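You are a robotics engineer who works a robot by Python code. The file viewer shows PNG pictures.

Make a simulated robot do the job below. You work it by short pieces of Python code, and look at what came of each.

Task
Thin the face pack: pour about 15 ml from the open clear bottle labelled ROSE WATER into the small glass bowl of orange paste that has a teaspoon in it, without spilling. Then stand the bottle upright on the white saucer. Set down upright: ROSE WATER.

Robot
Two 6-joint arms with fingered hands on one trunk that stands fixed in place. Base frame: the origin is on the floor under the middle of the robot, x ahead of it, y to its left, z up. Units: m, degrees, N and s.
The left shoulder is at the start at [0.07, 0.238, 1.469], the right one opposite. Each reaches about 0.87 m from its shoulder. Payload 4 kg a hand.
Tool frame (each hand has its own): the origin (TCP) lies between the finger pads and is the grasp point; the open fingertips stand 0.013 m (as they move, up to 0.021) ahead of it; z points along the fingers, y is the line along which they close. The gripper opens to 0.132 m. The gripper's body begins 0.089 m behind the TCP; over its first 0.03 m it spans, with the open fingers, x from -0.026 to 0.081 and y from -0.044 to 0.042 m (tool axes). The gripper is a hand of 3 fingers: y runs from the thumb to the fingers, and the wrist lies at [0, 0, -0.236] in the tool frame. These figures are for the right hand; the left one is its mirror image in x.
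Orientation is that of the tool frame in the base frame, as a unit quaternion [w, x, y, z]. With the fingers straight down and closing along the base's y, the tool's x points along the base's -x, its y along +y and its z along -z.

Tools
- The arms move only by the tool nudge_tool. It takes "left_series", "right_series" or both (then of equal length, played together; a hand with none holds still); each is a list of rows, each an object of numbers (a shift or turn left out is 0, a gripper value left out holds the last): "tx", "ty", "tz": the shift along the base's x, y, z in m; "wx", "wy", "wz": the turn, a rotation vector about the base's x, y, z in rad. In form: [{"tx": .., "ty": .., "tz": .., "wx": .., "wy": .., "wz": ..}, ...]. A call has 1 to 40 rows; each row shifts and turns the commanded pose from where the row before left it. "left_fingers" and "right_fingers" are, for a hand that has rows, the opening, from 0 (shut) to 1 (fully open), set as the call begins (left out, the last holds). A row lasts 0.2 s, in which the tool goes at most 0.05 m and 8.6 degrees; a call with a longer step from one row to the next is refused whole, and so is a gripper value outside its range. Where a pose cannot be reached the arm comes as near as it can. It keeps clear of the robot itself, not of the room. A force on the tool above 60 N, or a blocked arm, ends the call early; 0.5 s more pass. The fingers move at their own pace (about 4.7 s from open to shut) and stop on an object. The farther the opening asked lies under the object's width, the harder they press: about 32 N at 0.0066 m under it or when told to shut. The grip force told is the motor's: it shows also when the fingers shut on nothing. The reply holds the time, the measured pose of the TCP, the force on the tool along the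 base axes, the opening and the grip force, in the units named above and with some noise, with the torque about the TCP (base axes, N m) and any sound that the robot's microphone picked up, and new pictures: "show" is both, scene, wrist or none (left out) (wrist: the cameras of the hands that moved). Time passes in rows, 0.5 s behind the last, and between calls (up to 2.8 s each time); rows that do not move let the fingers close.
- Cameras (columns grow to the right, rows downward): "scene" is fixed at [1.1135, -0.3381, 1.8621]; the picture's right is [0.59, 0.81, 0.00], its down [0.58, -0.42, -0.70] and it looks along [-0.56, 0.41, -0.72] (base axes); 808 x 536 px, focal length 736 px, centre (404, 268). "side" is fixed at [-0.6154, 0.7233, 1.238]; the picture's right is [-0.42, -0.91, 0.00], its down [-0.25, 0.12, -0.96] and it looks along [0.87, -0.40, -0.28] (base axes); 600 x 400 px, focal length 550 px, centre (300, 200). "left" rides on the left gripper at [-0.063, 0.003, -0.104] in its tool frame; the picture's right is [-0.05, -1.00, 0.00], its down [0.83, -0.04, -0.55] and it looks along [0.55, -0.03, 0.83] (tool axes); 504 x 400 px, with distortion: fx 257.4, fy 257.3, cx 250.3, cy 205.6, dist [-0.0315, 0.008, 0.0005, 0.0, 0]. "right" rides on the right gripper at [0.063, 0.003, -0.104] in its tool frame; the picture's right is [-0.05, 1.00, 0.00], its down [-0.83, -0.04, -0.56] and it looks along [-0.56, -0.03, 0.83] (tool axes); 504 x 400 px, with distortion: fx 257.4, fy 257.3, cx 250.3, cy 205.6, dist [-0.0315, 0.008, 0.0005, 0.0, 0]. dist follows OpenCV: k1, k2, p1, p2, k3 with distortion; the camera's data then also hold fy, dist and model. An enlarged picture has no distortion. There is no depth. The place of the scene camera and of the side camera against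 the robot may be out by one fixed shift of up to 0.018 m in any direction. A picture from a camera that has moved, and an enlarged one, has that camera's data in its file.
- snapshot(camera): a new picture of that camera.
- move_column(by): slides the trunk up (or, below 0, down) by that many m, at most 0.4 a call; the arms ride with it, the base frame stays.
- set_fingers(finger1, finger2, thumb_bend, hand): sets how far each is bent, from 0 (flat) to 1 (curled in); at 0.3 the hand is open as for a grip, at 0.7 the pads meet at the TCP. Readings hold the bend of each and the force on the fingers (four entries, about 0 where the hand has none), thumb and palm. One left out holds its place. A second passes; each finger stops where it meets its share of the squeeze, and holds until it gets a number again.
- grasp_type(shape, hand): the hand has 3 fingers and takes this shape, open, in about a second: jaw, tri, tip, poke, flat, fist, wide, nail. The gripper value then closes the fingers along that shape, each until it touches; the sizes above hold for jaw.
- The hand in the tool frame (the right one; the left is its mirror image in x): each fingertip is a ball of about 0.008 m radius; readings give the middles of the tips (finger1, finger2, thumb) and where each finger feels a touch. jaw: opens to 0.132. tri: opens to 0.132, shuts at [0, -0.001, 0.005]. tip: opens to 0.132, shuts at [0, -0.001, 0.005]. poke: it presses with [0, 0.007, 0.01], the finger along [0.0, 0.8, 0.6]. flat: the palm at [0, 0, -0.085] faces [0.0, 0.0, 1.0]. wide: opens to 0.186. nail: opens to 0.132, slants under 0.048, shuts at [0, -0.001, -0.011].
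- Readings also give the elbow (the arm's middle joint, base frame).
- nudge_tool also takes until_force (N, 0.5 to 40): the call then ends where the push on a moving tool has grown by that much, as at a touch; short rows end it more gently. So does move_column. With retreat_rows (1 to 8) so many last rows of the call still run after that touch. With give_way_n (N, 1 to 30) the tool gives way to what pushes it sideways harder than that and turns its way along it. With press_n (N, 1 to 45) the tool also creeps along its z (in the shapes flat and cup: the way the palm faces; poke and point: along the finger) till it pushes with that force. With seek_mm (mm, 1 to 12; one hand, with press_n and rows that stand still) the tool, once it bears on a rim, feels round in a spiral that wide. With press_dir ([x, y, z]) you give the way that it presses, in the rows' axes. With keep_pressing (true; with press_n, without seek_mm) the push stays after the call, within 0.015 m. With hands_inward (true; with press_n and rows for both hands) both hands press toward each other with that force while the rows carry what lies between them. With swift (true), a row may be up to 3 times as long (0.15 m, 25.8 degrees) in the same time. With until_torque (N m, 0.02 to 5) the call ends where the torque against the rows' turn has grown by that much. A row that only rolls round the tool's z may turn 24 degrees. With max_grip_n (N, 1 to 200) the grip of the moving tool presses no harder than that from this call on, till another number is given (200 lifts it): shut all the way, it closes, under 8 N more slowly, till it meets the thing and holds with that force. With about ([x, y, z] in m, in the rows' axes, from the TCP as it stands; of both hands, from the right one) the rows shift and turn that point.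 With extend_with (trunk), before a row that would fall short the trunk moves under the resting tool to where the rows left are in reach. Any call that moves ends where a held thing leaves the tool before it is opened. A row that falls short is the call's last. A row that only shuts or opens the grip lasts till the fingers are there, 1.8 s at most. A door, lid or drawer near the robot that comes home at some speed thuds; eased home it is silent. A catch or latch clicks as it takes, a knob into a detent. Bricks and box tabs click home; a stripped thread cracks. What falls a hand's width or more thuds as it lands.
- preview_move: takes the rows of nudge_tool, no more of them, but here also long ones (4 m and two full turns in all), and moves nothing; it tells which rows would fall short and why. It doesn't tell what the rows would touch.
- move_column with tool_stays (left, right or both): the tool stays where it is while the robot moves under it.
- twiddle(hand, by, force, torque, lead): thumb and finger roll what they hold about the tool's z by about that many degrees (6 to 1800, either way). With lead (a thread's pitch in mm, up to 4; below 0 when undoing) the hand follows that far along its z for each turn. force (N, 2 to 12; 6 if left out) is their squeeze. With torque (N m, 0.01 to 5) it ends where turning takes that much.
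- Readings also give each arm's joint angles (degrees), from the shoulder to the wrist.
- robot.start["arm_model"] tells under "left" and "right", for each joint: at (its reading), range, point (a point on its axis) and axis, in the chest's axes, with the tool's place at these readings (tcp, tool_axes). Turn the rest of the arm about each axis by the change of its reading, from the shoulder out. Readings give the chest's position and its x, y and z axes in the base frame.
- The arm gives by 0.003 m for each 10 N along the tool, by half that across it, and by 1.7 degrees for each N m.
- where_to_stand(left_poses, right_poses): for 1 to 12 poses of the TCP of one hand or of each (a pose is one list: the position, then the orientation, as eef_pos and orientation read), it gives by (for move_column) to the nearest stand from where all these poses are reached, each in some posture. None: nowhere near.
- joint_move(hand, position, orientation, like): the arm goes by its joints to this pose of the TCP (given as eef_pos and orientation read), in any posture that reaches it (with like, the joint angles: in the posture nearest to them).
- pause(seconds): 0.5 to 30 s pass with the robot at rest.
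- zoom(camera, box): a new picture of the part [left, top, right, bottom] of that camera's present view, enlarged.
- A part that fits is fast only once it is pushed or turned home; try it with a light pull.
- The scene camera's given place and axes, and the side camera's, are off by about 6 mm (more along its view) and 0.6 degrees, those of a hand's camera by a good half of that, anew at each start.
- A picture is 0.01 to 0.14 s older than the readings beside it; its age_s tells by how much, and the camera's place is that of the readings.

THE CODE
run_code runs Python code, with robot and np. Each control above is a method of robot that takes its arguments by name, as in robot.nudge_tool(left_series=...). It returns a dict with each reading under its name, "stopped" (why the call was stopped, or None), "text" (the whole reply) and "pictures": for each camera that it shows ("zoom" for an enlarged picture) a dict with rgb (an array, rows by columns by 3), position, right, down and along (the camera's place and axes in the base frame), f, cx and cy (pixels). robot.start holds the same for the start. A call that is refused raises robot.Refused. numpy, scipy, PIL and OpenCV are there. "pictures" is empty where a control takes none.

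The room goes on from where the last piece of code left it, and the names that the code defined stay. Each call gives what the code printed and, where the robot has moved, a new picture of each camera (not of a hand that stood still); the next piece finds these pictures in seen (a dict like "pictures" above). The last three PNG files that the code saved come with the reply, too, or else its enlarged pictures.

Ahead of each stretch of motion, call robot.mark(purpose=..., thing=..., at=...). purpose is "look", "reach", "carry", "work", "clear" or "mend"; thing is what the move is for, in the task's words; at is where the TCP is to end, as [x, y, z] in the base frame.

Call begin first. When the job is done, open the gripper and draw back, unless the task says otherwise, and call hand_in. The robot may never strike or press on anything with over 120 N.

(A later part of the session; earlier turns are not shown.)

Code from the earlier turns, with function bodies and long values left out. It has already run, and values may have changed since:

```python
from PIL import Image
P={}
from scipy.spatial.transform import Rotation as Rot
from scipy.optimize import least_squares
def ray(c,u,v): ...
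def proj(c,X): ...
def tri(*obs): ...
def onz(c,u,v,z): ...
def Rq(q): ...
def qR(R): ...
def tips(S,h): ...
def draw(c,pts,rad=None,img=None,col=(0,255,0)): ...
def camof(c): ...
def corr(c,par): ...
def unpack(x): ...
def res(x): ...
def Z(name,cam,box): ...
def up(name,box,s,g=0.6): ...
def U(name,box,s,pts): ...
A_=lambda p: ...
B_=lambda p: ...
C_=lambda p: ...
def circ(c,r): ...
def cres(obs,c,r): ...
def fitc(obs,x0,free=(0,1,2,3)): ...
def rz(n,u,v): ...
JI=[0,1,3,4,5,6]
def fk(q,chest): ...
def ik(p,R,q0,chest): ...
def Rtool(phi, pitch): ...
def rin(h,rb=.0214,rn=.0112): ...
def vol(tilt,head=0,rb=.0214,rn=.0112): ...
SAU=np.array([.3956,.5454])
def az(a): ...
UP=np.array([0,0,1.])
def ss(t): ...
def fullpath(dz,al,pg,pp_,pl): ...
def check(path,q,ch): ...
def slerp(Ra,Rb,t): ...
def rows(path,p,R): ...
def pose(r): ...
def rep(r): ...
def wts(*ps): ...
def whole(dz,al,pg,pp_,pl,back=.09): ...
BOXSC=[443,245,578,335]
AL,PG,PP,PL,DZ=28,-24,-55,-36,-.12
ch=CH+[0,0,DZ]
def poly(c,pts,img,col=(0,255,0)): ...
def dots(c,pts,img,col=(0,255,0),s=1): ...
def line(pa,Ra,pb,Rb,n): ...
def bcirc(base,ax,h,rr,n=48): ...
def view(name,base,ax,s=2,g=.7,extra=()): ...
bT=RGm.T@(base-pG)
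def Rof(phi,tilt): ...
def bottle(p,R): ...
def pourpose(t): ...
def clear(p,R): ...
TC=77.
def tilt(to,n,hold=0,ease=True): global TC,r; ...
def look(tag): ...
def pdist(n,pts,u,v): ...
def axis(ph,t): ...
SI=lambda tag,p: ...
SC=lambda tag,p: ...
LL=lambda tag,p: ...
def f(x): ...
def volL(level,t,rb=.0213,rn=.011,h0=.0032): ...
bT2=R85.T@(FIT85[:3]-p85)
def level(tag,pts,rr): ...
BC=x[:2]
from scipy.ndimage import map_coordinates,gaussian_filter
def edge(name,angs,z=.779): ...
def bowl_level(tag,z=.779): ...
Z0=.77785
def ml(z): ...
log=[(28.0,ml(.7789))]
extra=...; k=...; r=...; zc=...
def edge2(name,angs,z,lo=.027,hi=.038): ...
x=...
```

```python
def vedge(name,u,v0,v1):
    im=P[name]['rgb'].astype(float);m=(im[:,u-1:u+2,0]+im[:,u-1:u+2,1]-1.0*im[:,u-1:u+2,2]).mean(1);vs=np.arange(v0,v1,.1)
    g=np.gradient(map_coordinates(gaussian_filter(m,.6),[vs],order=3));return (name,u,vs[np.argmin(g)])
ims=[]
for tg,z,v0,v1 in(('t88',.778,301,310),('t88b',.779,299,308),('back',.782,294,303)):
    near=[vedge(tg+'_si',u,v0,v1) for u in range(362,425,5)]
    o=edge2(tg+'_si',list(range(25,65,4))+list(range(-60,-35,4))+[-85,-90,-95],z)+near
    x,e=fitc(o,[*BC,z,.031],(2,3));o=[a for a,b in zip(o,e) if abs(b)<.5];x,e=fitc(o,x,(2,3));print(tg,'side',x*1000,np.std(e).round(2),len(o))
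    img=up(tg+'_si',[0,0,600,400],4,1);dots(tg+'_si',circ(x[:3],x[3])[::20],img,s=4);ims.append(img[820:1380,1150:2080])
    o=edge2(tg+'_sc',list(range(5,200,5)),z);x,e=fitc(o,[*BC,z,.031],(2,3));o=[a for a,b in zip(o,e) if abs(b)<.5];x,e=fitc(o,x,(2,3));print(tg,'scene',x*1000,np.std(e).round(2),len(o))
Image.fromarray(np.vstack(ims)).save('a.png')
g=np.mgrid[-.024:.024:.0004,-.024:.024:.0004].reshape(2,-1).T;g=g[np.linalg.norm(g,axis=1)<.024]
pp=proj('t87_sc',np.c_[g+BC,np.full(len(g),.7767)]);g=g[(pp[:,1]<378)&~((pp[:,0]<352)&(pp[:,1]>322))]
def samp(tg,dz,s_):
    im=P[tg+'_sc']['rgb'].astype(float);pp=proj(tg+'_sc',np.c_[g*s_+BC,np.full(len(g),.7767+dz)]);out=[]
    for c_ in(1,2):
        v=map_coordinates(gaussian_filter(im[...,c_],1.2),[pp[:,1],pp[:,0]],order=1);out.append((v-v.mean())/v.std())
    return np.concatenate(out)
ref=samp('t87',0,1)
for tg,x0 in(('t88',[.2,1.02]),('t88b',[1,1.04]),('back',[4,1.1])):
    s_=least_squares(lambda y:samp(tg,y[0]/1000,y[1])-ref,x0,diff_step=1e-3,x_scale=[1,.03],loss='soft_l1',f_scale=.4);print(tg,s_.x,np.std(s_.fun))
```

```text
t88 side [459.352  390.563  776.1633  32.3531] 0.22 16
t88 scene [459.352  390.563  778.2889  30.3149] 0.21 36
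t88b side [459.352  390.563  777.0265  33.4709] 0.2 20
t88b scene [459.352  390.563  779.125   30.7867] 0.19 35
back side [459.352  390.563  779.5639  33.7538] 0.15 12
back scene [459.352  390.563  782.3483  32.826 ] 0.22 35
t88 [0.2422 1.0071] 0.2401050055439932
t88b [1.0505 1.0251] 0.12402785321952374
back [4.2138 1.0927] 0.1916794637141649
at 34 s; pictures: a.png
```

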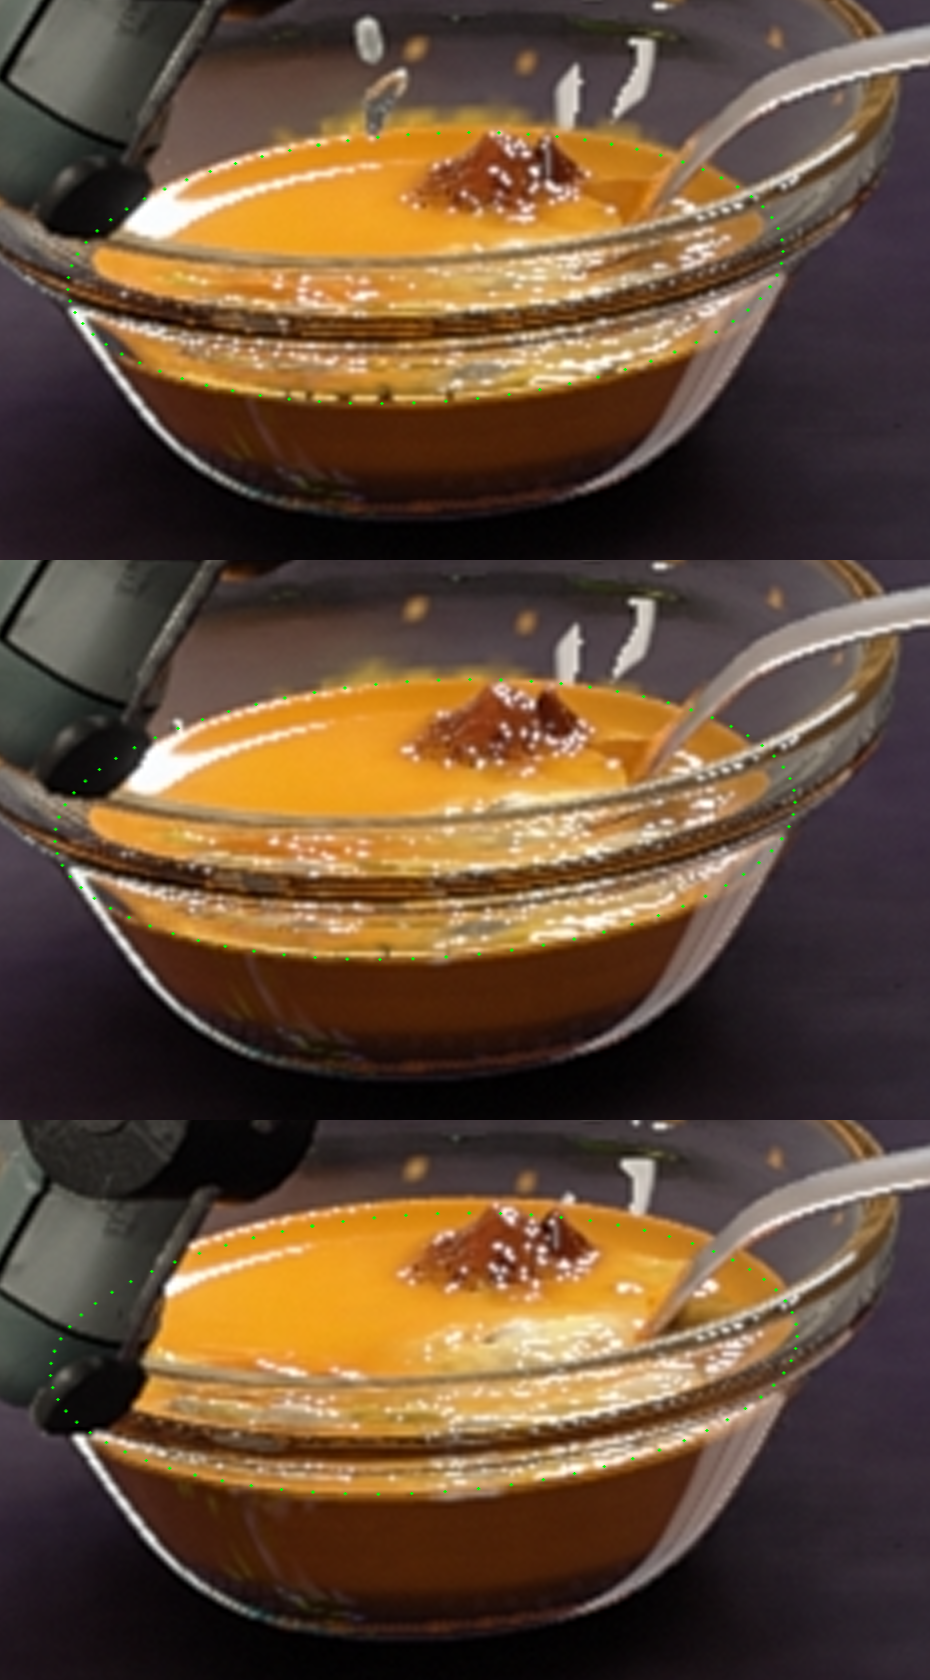

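```python
pc,Rc=pose(r);t0=bottle(pc,Rc)[3]
RF=Rof(PL,0.8);pF=np.r_[SAU,.779]-RF@((bT+bT2)/2);dR=Rot.from_matrix(Rc@Rof(PP,t0).T).as_rotvec()
path=[];n=24
for i in range(1,n+1):
    u=ss(i/(n-2));uh=ss((i-3)/(n-5))
    R=Rot.from_rotvec(dR*(1-u)).as_matrix()@Rof(PP+(PL-PP)*uh,t0+(0.8-t0)*u);p=pc+(pF-pc)*uh
    p[2]=pc[2]+(.866-pc[2])*ss(i/11)+(pF[2]-.866)*ss((i-14)/(n-14))
    path.append((p,R))
Q,E=check(path,r['left_joint angles'],ch)
for (p,R),q in list(zip(path,Q))[1::2]: print(p.round(3),bottle(p,R)[2].round(3),round(bottle(p,R)[3],1),clear(p,R).round(3),q[JI].round())
pv=robot.preview_move(left_series=rows(path,pc,Rc))['text'];print(pv)
if 'every row is in reach' in pv and min(clear(p,R)[1:].min() for p,R in path[:19])>.009:
    robot.mark(purpose='carry',thing='ROSE WATER bottle to the white saucer',at=(pF-[0,0,.0145]).tolist())
    r=robot.nudge_tool(left_series=rows(path,pc,Rc));rep(r);b,a,l,t=bottle(*pose(r));print(pF,b,a)
    Z('s_l','left',[90,35,430,345]);Z('s_sc','scene',[480,190,614,279]);Z('s_si','side',[105,225,225,305])
    for k,fn in(('s_l','a'),('s_sc','b'),('s_si','c')):
        img=view(k,b,a);dots(k,circ([*SAU,.765],.0273)[::30],img,s=2,col=(255,0,0));Image.fromarray(img if k!='s_sc' else img[:,350:1250]).save(fn+'.png')
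```

```text
[0.416 0.458 0.825] [0.458 0.398 0.825] 80.9 [0.032 0.014 0.015 0.083] [   9.   24.   83.    7. -102.   30.]
[0.416 0.459 0.835] [0.458 0.399 0.841] 75.6 [0.036 0.025 0.019 0.09 ] [   6.   28.   86.   16. -101.   32.]
[0.415 0.464 0.847] [0.457 0.406 0.863] 67.8 [0.041 0.041 0.024 0.102] [  3.  36.  90.  31. -96.  36.]
[0.412 0.473 0.858] [0.454 0.42  0.886] 58.1 [0.044 0.058 0.027 0.12 ] [ -3.  46.  91.  49. -85.  39.]
[0.41  0.485 0.865] [0.45  0.439 0.905] 47.4 [0.044 0.071 0.027 0.135] [-12.  57.  90.  68. -69.  38.]
[0.407 0.499 0.866] [0.443 0.461 0.917] 36.2 [0.039 0.081 0.022 0.147] [-20.  64.  86.  90. -53.  28.]
[0.403 0.513 0.866] [0.434 0.484 0.926] 25.4 [0.037 0.089 0.02  0.159] [-26.  66.  80. 113. -45.  10.]
[0.4   0.526 0.864] [0.424 0.505 0.93 ] 15.8 [0.035 0.095 0.018 0.169] [-26.  63.  72. 131. -47.  -7.]
[0.398 0.537 0.859] [0.415 0.523 0.929] 7.9 [0.031 0.099 0.014 0.173] [-23.  58.  63. 139. -53. -18.]
[0.396 0.544 0.853] [0.408 0.535 0.925] 2.7 [0.026 0.101 0.009 0.176] [-18.  54.  55. 143. -58. -24.]
[0.395 0.547 0.848] [0.406 0.539 0.92 ] 0.8 [0.022 0.103 0.005 0.176] [-16.  52.  51. 143. -61. -27.]
[0.395 0.547 0.846] [0.406 0.539 0.918] 0.8 [0.02  0.103 0.003 0.176] [-15.  52.  50. 142. -61. -27.]
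every row is in reach
left fingertips at the last pose, as now bent (base frame): [[0.419, 0.562, 0.854], [0.41, 0.569, 0.833], [0.382, 0.522, 0.844]]
t 38.9 stopped None
time_s: 38.9
left_eef_pos: [0.3949, 0.5452, 0.8461]
left_orientation: [0.482, 0.265, 0.82, -0.156]
left_ft_force: [0.6, 0.0, -1.8]
left_moment: [0.04, 0.01, -0.01]
left_finger_gap: 0.0386
left_gripper_force: 15.0
left_shape: jaw
left_bend: [0.59, 0.59, 0.58]
left_finger forces: [5.5, 8.1, 0.1, 0.0, 14.0, 0.1]
left_fingertips: [[-0.0124, 0.0262, 0.004], [0.0119, 0.0263, 0.0048], [-0.0002, -0.0288, 0.0038]]
left_touch: [[-0.0108, 0.0216, 0.0042], [0.0112, 0.0221, 0.0059], [0.0014, -0.0229, 0.0034]]
left_joint angles: [-17.5, 53.1, 0.0, 53.0, 144.1, -59.7, -26.8]
left_elbow: [0.0415, 0.4951, 1.1573]
left joints allow a turn about the tool's z of: [140.0, -200.0]
trunk travel left (down, up): [-0.794, 0.146]
chest position: [0.0023, 0.0025, 1.3487]
chest axes: [[1.0, 0.0, -0.002], [0.0, 1.0, -0.0014], [0.002, 0.0014, 1.0]]
[0.3955 0.5468 0.8461] [0.3938 0.5455 0.7805] [ 0.0129 -0.0101  0.9999]
at 39 s; pictures: scene, left, side, a.png, b.png, c.png
```

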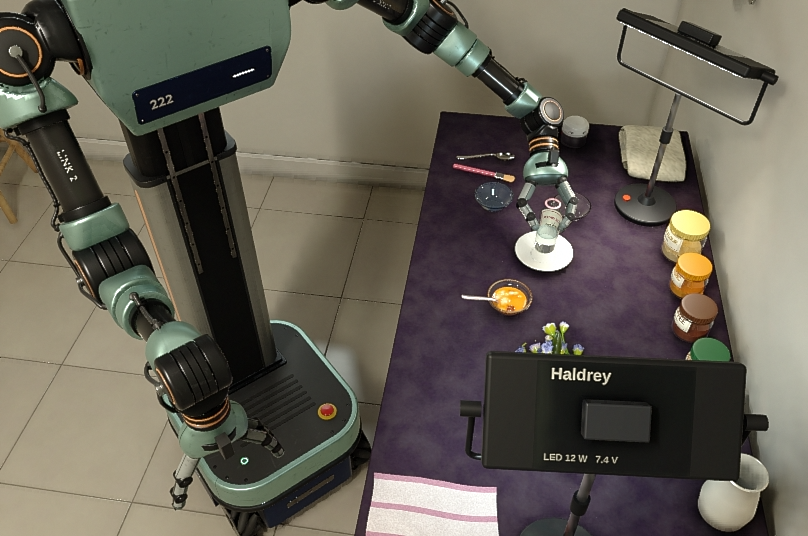

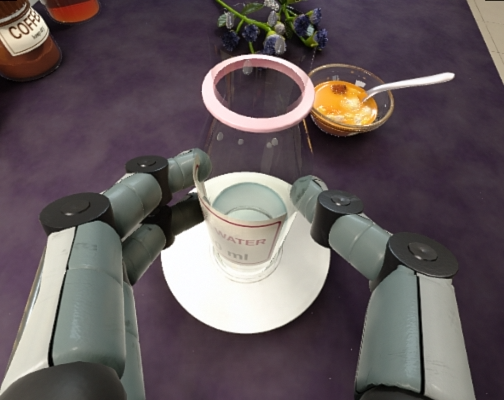

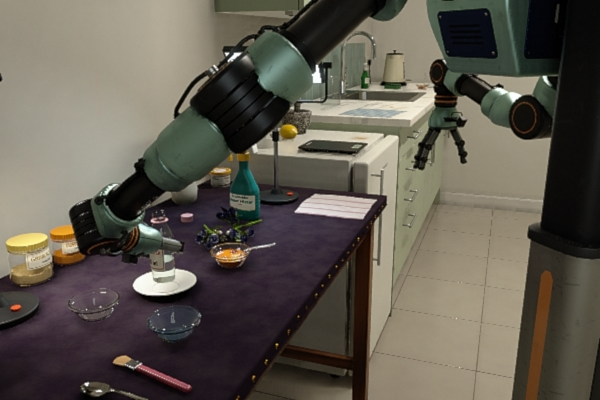

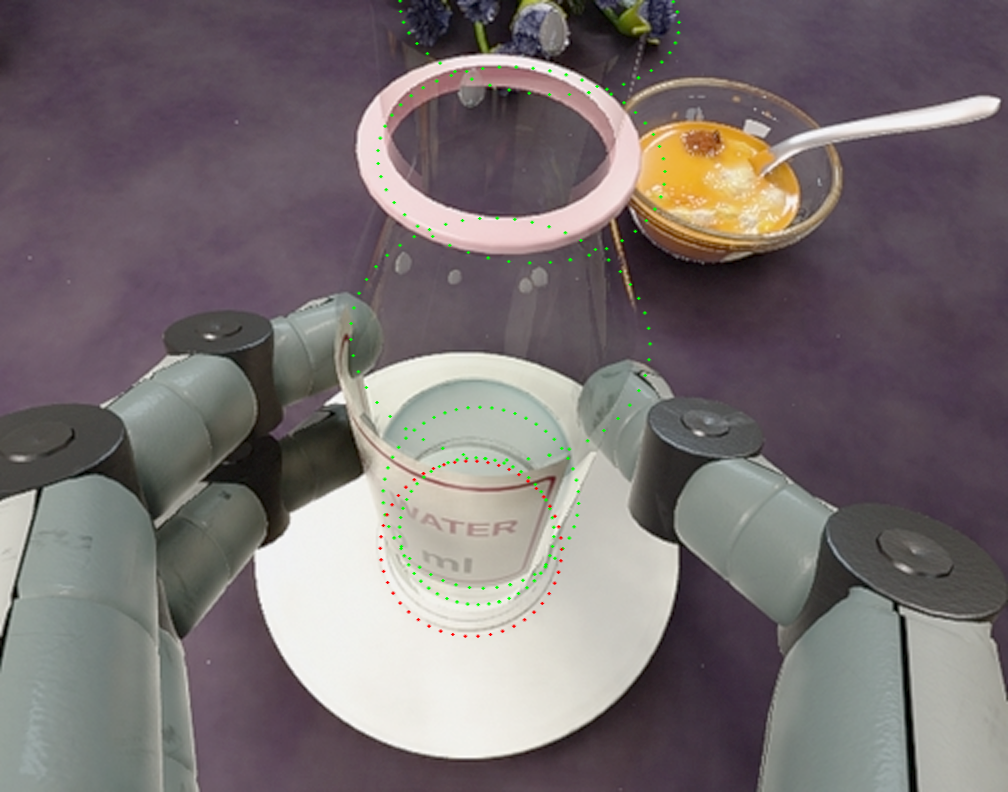

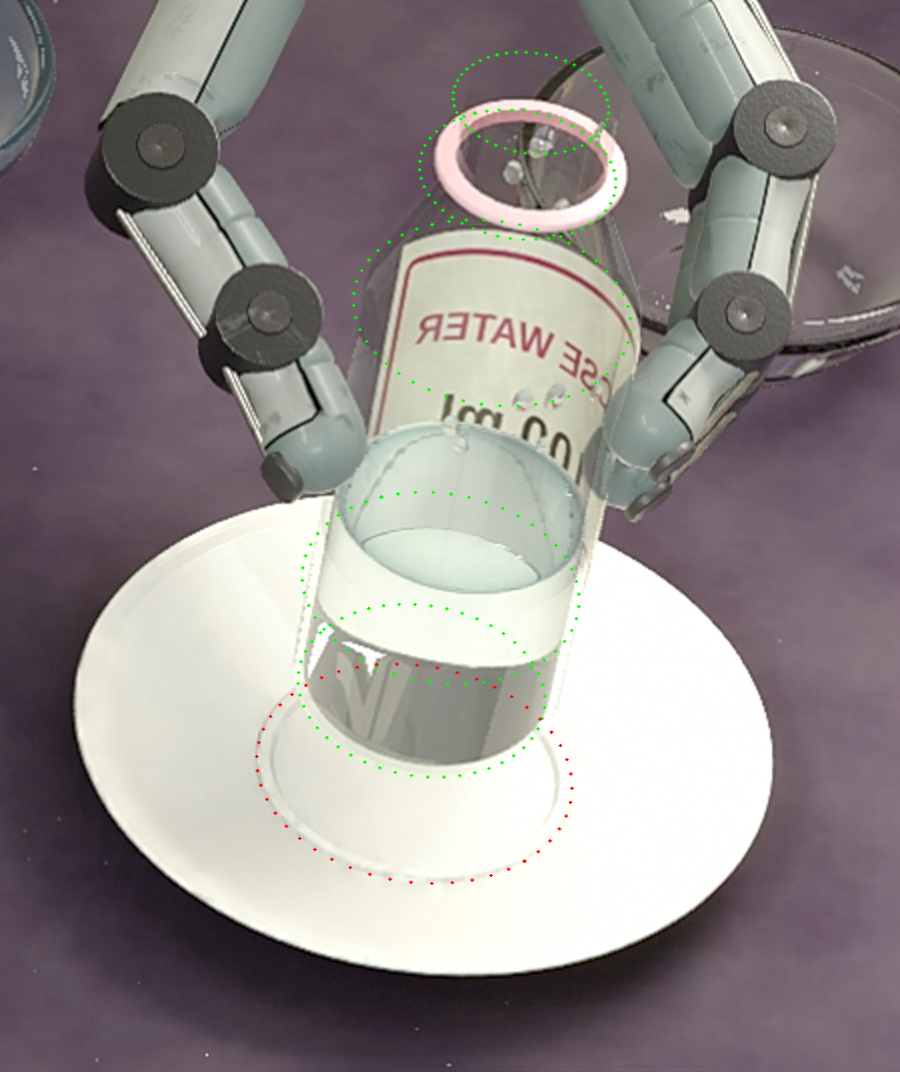

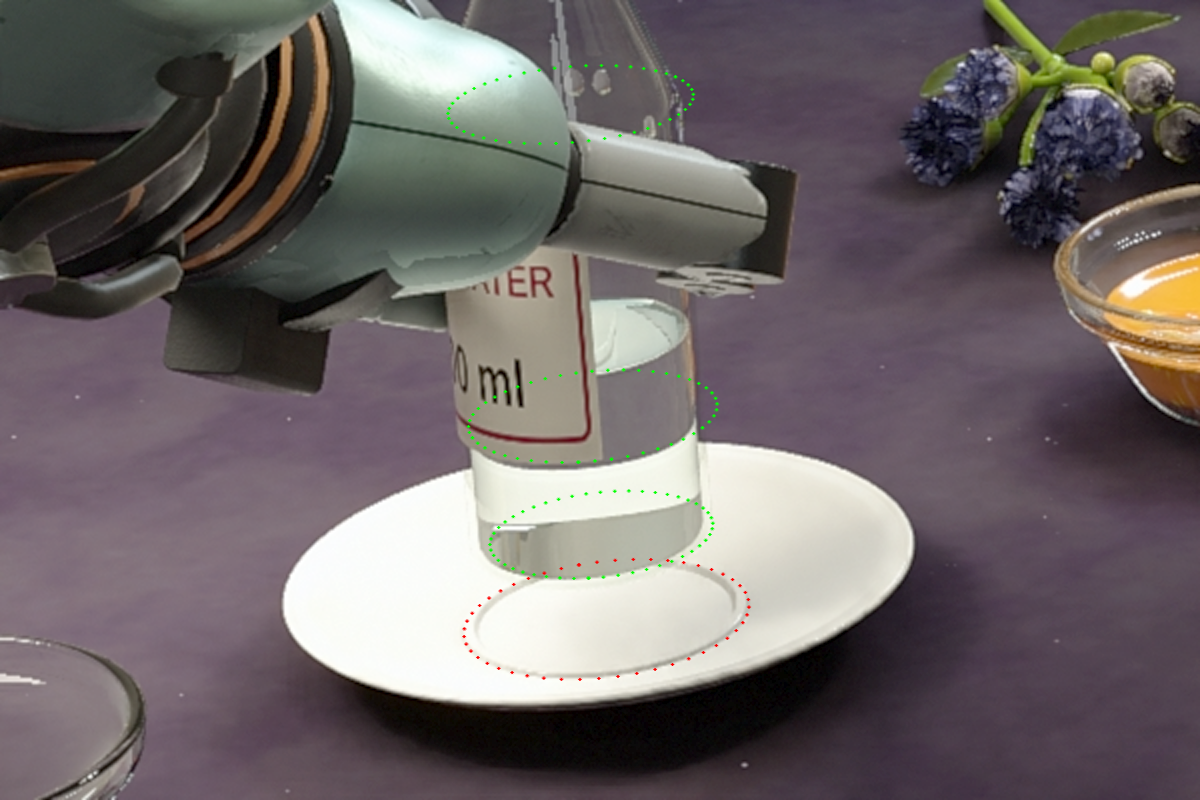

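```python
S1=lambda p:U('s_sc',[175,0],2,p);S2=lambda p:U('s_si',[0,0],2,p)
wb=fitc(S1([(306,678),(340,733),(430,764),(500,753),(546,715)])+S2([(480,548),(505,570),(570,578),(650,567),(690,548),(703,525)]),[.394,.547,.784,.0212]);print('bottom',wb)
ws=fitc(S1([(338,500),(585,515),(450,423),(470,593),(370,556),(550,574),(375,441),(540,449)])+S2([(688,325),(650,301),(600,301),(600,372),(650,361),(677,345)]),[.394,.547,.825,.0212]);print('surface',ws)
Z('s_si2','side',[110,190,210,257])
def pink(n):
    im=P[n]['rgb'].astype(int);m=((im[...,0]-im[...,1]>18)&(im[...,0]>130)&(abs(im[...,2]-im[...,1])<25)).astype(np.uint8);return m
rg=fitc(S1([(434,160),(627,172),(525,99),(535,232),(460,208),(600,215),(465,114),(600,122)]),[.395,.547,wb[0][2]+.1193,.016],(0,1,3));print('ring',rg)
h=ws[0][2]-wb[0][2];print('depth',h,'poured',(.0507-h)*np.pi*.0213**2*1e6)
```

```text
bottom (array([0.3931, 0.5474, 0.7844, 0.0212]), array([ 0.32, -0.07,  0.12,  0.21, -0.22, -0.02,  0.09,  0.29, -0.21,
       -0.45, -0.06]))
surface (array([0.3936, 0.5476, 0.8254, 0.021 ]), array([ 0.23,  0.05, -0.2 , -0.18,  0.13, -0.  ,  0.08, -0.23, -0.46,
       -0.09,  0.89,  0.58, -0.03, -0.07]))
ring (array([0.3957, 0.5469, 0.9037, 0.0161]), array([ 0.42,  0.43, -0.4 , -0.41, -0.51,  0.27,  0.29, -0.55]))
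depth 0.041014257425916245 poured 13.805177718856008
at 39 s; pictures: 114_zoom.png
```

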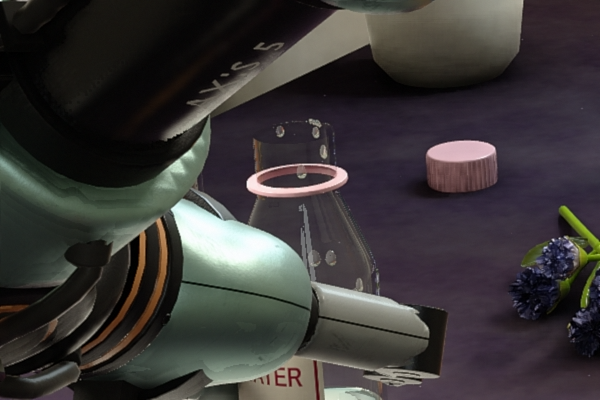

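```python
pc,Rc=pose(r);bnow=wb[0][:3]-[0,0,.0032];anow=rg[0][:3]-wb[0][:3];anow/=np.linalg.norm(anow)
dRm=Rot.from_rotvec(np.cross(anow,UP)*.9).as_matrix()
p1=np.r_[.3957,.5453,.770]+dRm@(pc-bnow);R1=dRm@Rc
path=[(pc+(p1-pc)*t,slerp(Rc,R1,t)) for t in(.2,.5,.8,1.)]+[(p1-UP*.0012*i,R1) for i in range(1,10)]
robot.mark(purpose='carry',thing='ROSE WATER bottle to the white saucer',at=(p1-UP*.006).tolist())
r=robot.nudge_tool(left_series=rows(path,pc,Rc),until_force=2.5);rep(r);print(pose(r)[0]-pc,p1-pc)
Z('d_sc','scene',[480,192,614,281]);Z('d_si','side',[115,238,215,305])
```

```text
t 41.5 stopped stopped in row 10 (left hand): the force on the tool changed by as much as was asked; the commanded pose now lies on the row's line, as far along as the tool got
time_s: 41.5
left_eef_pos: [0.3963, 0.545, 0.8305]
left_orientation: [0.49, 0.265, 0.816, -0.156]
left_ft_force: [-0.6, -0.6, -1.3]
left_moment: [-0.01, -0.01, 0.0]
left_finger_gap: 0.0386
left_gripper_force: 14.6
left_shape: jaw
left_bend: [0.59, 0.59, 0.58]
left_finger forces: [5.9, 7.9, 0.1, 0.0, 14.2, 0.0]
left_fingertips: [[-0.0124, 0.0262, 0.004], [0.0119, 0.0263, 0.0048], [-0.0002, -0.0288, 0.0038]]
left_touch: [[-0.0103, 0.0215, 0.0048], [0.0106, 0.0223, 0.0053], [-0.0005, -0.0233, 0.0031]]
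left_joint angles: [-12.3, 49.6, 0.0, 46.4, 140.6, -63.3, -29.2]
left_elbow: [0.0577, 0.4809, 1.1391]
left joints allow a turn about the tool's z of: [140.0, -200.0]
trunk travel left (down, up): [-0.794, 0.146]
chest position: [0.0022, 0.0025, 1.3487]
chest axes: [[1.0, 0.0, -0.0019], [0.0, 1.0, -0.0014], [0.0019, 0.0014, 1.0]]
stopped in row 10 (left hand): the force on the tool changed by as much as was asked; the commanded pose now lies on the row's line, as far along as the tool got
[ 0.0014 -0.0002 -0.0156] [ 0.0013 -0.0018 -0.0112]
at 42 s; pictures: scene, left, side, 116_zoom.png, 117_zoom.png
```

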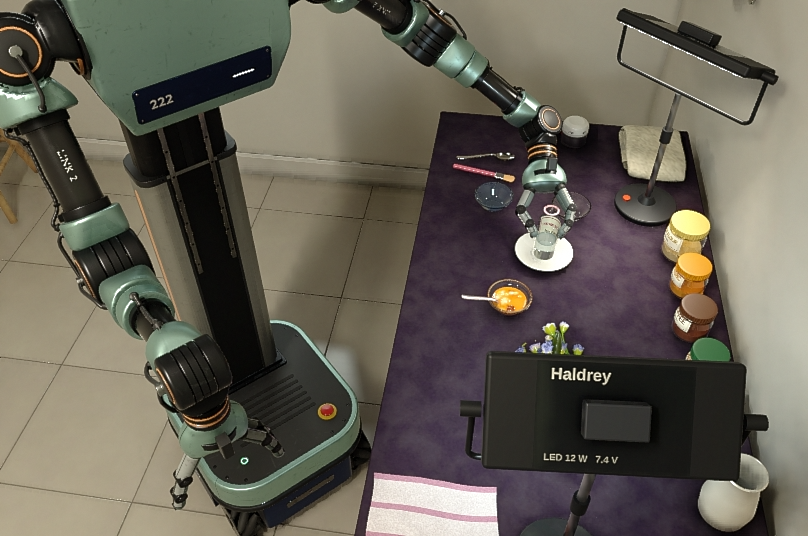

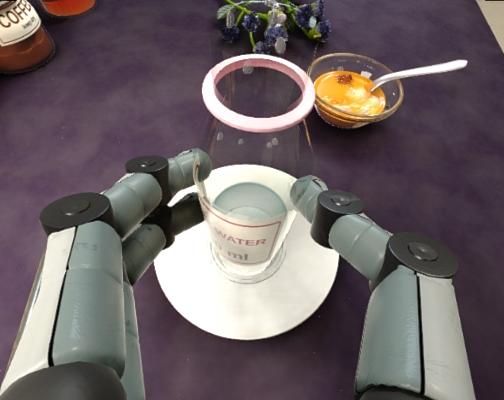

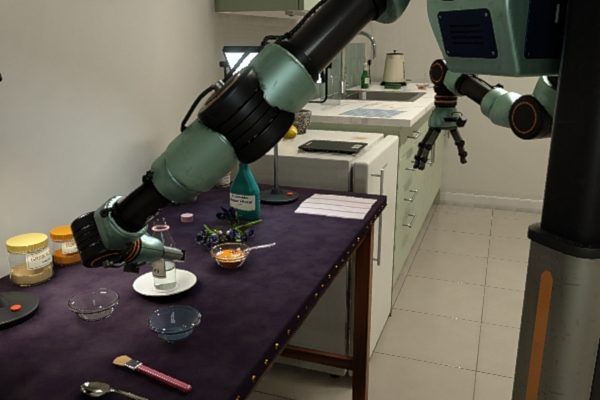

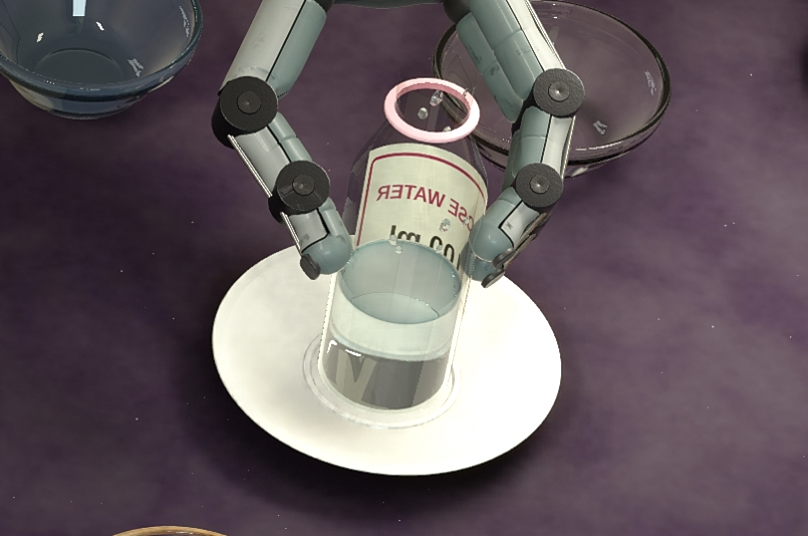

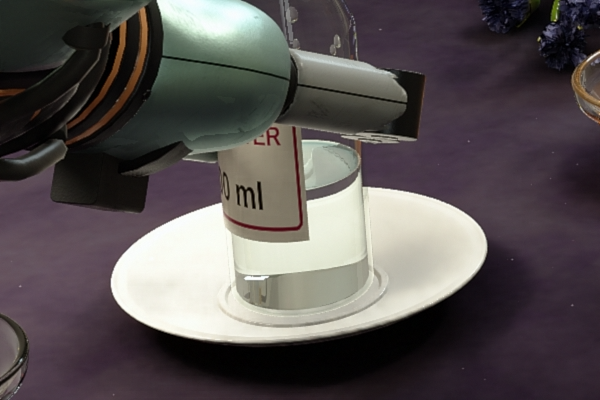

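```python
r=robot.nudge_tool(left_series=[{'tz':-.0007},{'tz':-.0006},{'tz':0.},{'tz':0.},{'tz':0.}]);print(r['left_eef_pos'],r['left_ft_force'],r.get('left_mean force'),r['stopped'])
pc,Rc=pose(r)
pO=pc-Rc[:,2]*.10+UP*.045;RO=Rtool(PL+4,AL+14);path=[]
c_=pc-Rc[:,2]*.075
for t in ss(np.linspace(0,1,11))[1:]: path.append(((1-t)**2*pc+2*t*(1-t)*c_+t*t*pO,slerp(Rc,RO,t*t)))
Q,E=check(path,r['left_joint angles'],ch);print(Q[:,JI].round(),E.max(),pO)
pv=robot.preview_move(left_series=rows(path,pc,Rc))['text'];print(pv)
print(fk(Q[-1],ch)[2][3:])
```

```text
[0.3966, 0.5451, 0.8303] [-0.5, -0.4, 2.1] [0.02, 0.18, 1.15] None
[[-11.  49.  45. 140. -64. -30.]
 [-14.  51.  46. 142. -64. -30.]
 [-17.  53.  48. 146. -63. -30.]
 [-23.  56.  52. 151. -61. -30.]
 [-30.  61.  57. 158. -58. -31.]
 [-37.  66.  60. 164. -56. -32.]
 [-38.  70.  60. 164. -59. -29.]
 [-40.  72.  59. 164. -61. -27.]
 [-41.  74.  59. 164. -63. -26.]
 [-41.  75.  59. 164. -64. -25.]] 0.19695875371277938 [0.3247 0.5961 0.9226]
left hand would fall short: row 6, 7, 8, 9 (row 6: joint 4 at its end (1 is at the shoulder); short by 0.007 m and 1.0 degrees; the last pose is in reach with the trunk moved by 0.05 m; with extend_with the robot looks for a place from which the rows are in reach)
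left fingertips at the last pose, as now bent (base frame): [[0.348, 0.611, 0.926], [0.336, 0.621, 0.908], [0.312, 0.569, 0.918]]
[[0.0381 0.5473 1.268 ]
 [0.0782 0.6228 1.2065]
 [0.1976 0.7306 1.0646]
 [0.228  0.7003 1.0302]]
at 43 s; pictures: scene, side
```

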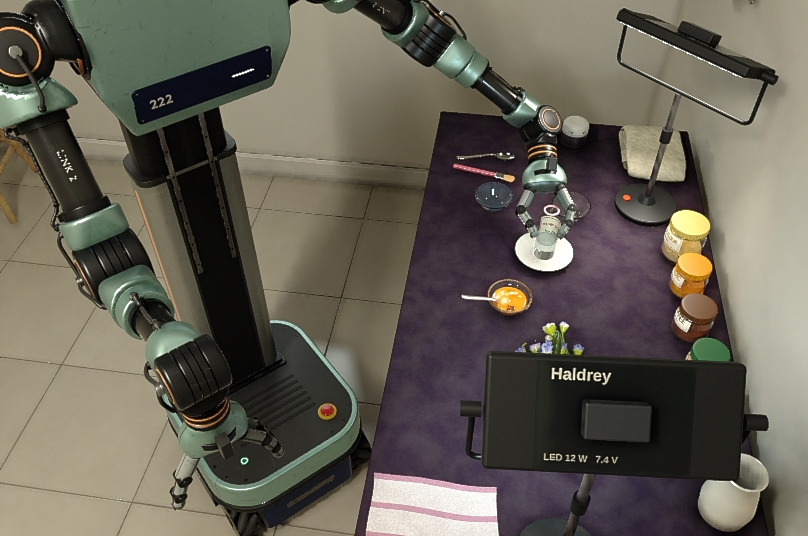

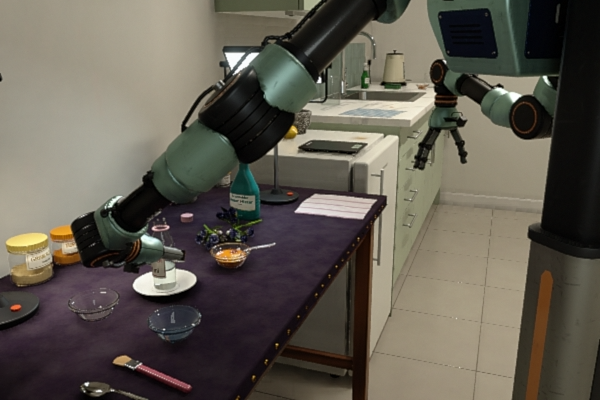

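```python
best=None
for back,rise,dp,dy in((.085,.055,14,0),(.085,.045,14,-3),(.08,.05,18,-3),(.08,.04,10,-3),(.075,.035,8,-4)):
    pO=pc-az(PL)*back+UP*rise;RO=Rtool(PL+dy,AL+dp);path=line(pc,Rc,pO,RO,9)
    Q,E=check(path,r['left_joint angles'],ch);pv=robot.preview_move(left_series=rows(path,pc,Rc))['text']
    print(back,rise,dp,dy,Q[-1,JI].round(),Q[:,4].max().round(),E.max().round(3),pv[:30],fk(Q[-1],ch)[2][5])
    if best is None and 'every row is in reach' in pv and E.max()<.001 and Q[:,4].max()<159 and Q[:,3].min()>25: best=path
if best:
    robot.mark(purpose='clear',thing='ROSE WATER bottle',at=best[-1][0].tolist())
    r=robot.nudge_tool(left_series=[{'tz':0.}]*2,left_fingers=0.6);print(r['left_finger_gap'],r['left_finger forces'])
    if r['left_finger_gap']>.06:
        r=robot.nudge_tool(left_series=rows(best,pc,Rc),left_fingers=1.0);rep(r)
        Z('e_sc','scene',[478,192,612,281]);Z('e_si','side',[105,218,225,302]);Z('e_b','scene',[450,235,610,341])
```

```text
0.085 0.055 14 0 [-43.  73.  63. 164. -53. -29.] 164.0 0.033 left hand would fall short: ro [0.1895 0.7052 1.041 ]
0.085 0.045 14 -3 [-38.  70.  61. 157. -55. -28.] 157.0 0.0 every row is in reach
left fin [0.1913 0.7058 1.0334]
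0.08 0.05 18 -3 [-46.  76.  67. 163. -48. -28.] 163.0 0.0 every row is in reach
left fin [0.2043 0.6956 1.0503]
0.08 0.04 10 -3 [-31.  64.  56. 153. -60. -29.] 153.0 0.0 every row is in reach
left fin [0.1871 0.7095 1.0158]
0.075 0.035 8 -4 [-26.  61.  51. 148. -65. -29.] 148.0 0.0 every row is in reach
left fin [0.1894 0.7122 1.0042]
0.0786 [0.0, 0.0, 0.0, 0.0, 0.0, 0.1]
t 46.4 stopped None
time_s: 46.4
left_eef_pos: [0.3274, 0.5953, 0.8726]
left_orientation: [0.385, 0.306, 0.86, -0.137]
left_ft_force: [0.2, -0.6, -0.3]
left_moment: [-0.03, -0.02, -0.01]
left_finger_gap: 0.1317
left_gripper_force: 0.1
left_shape: jaw
left_bend: [0.29, 0.3, 0.3]
left_finger forces: [0.1, 0.0, 0.0, 0.1, 0.0, 0.0]
left_fingertips: [[-0.0114, 0.0743, 0.0043], [0.0122, 0.0739, 0.0048], [0.0, -0.075, 0.0041]]
left_joint angles: [-40.2, 70.5, 0.0, 62.1, 159.6, -54.1, -29.9]
left_elbow: [0.0258, 0.5379, 1.2482]
left joints allow a turn about the tool's z of: [140.0, -200.0]
trunk travel left (down, up): [-0.794, 0.146]
chest position: [0.002, 0.0025, 1.3487]
chest axes: [[1.0, 0.0, -0.0018], [0.0, 1.0, -0.0014], [0.0018, 0.0014, 1.0]]
at 46 s; pictures: scene, left, side, 129_zoom.png, 130_zoom.png, 131_zoom.png
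```

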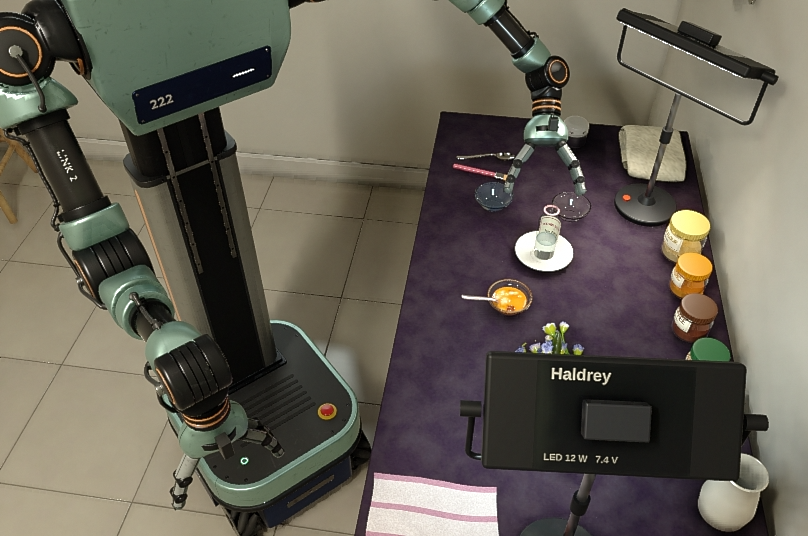

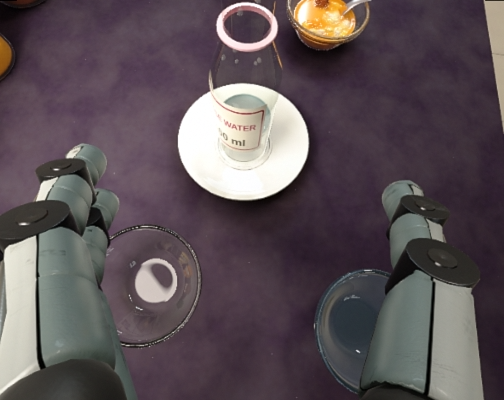

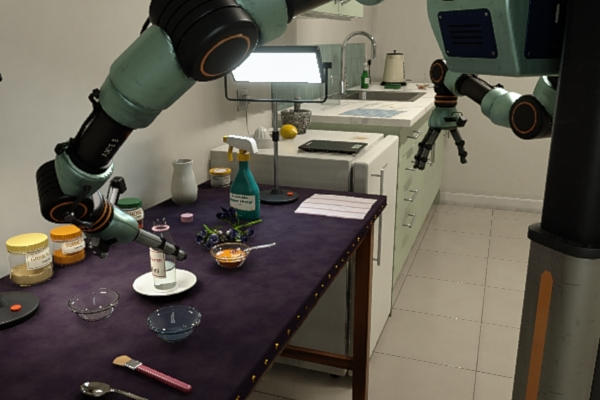

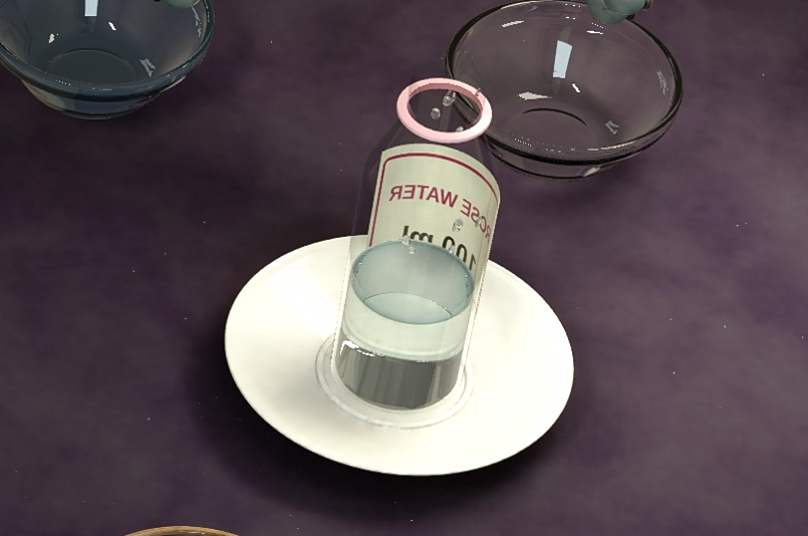

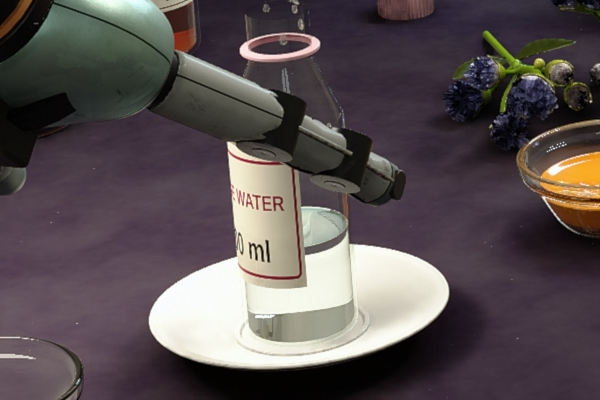

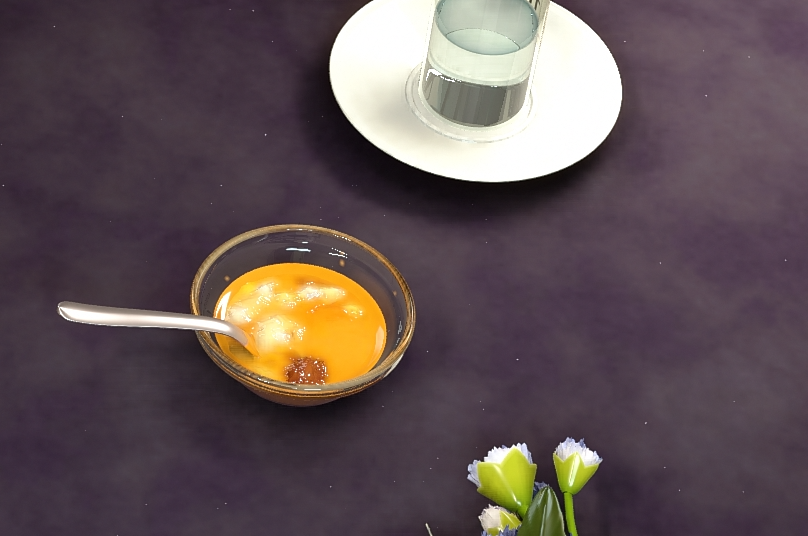

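Request:
hand_in()

```text
Handed in.
```

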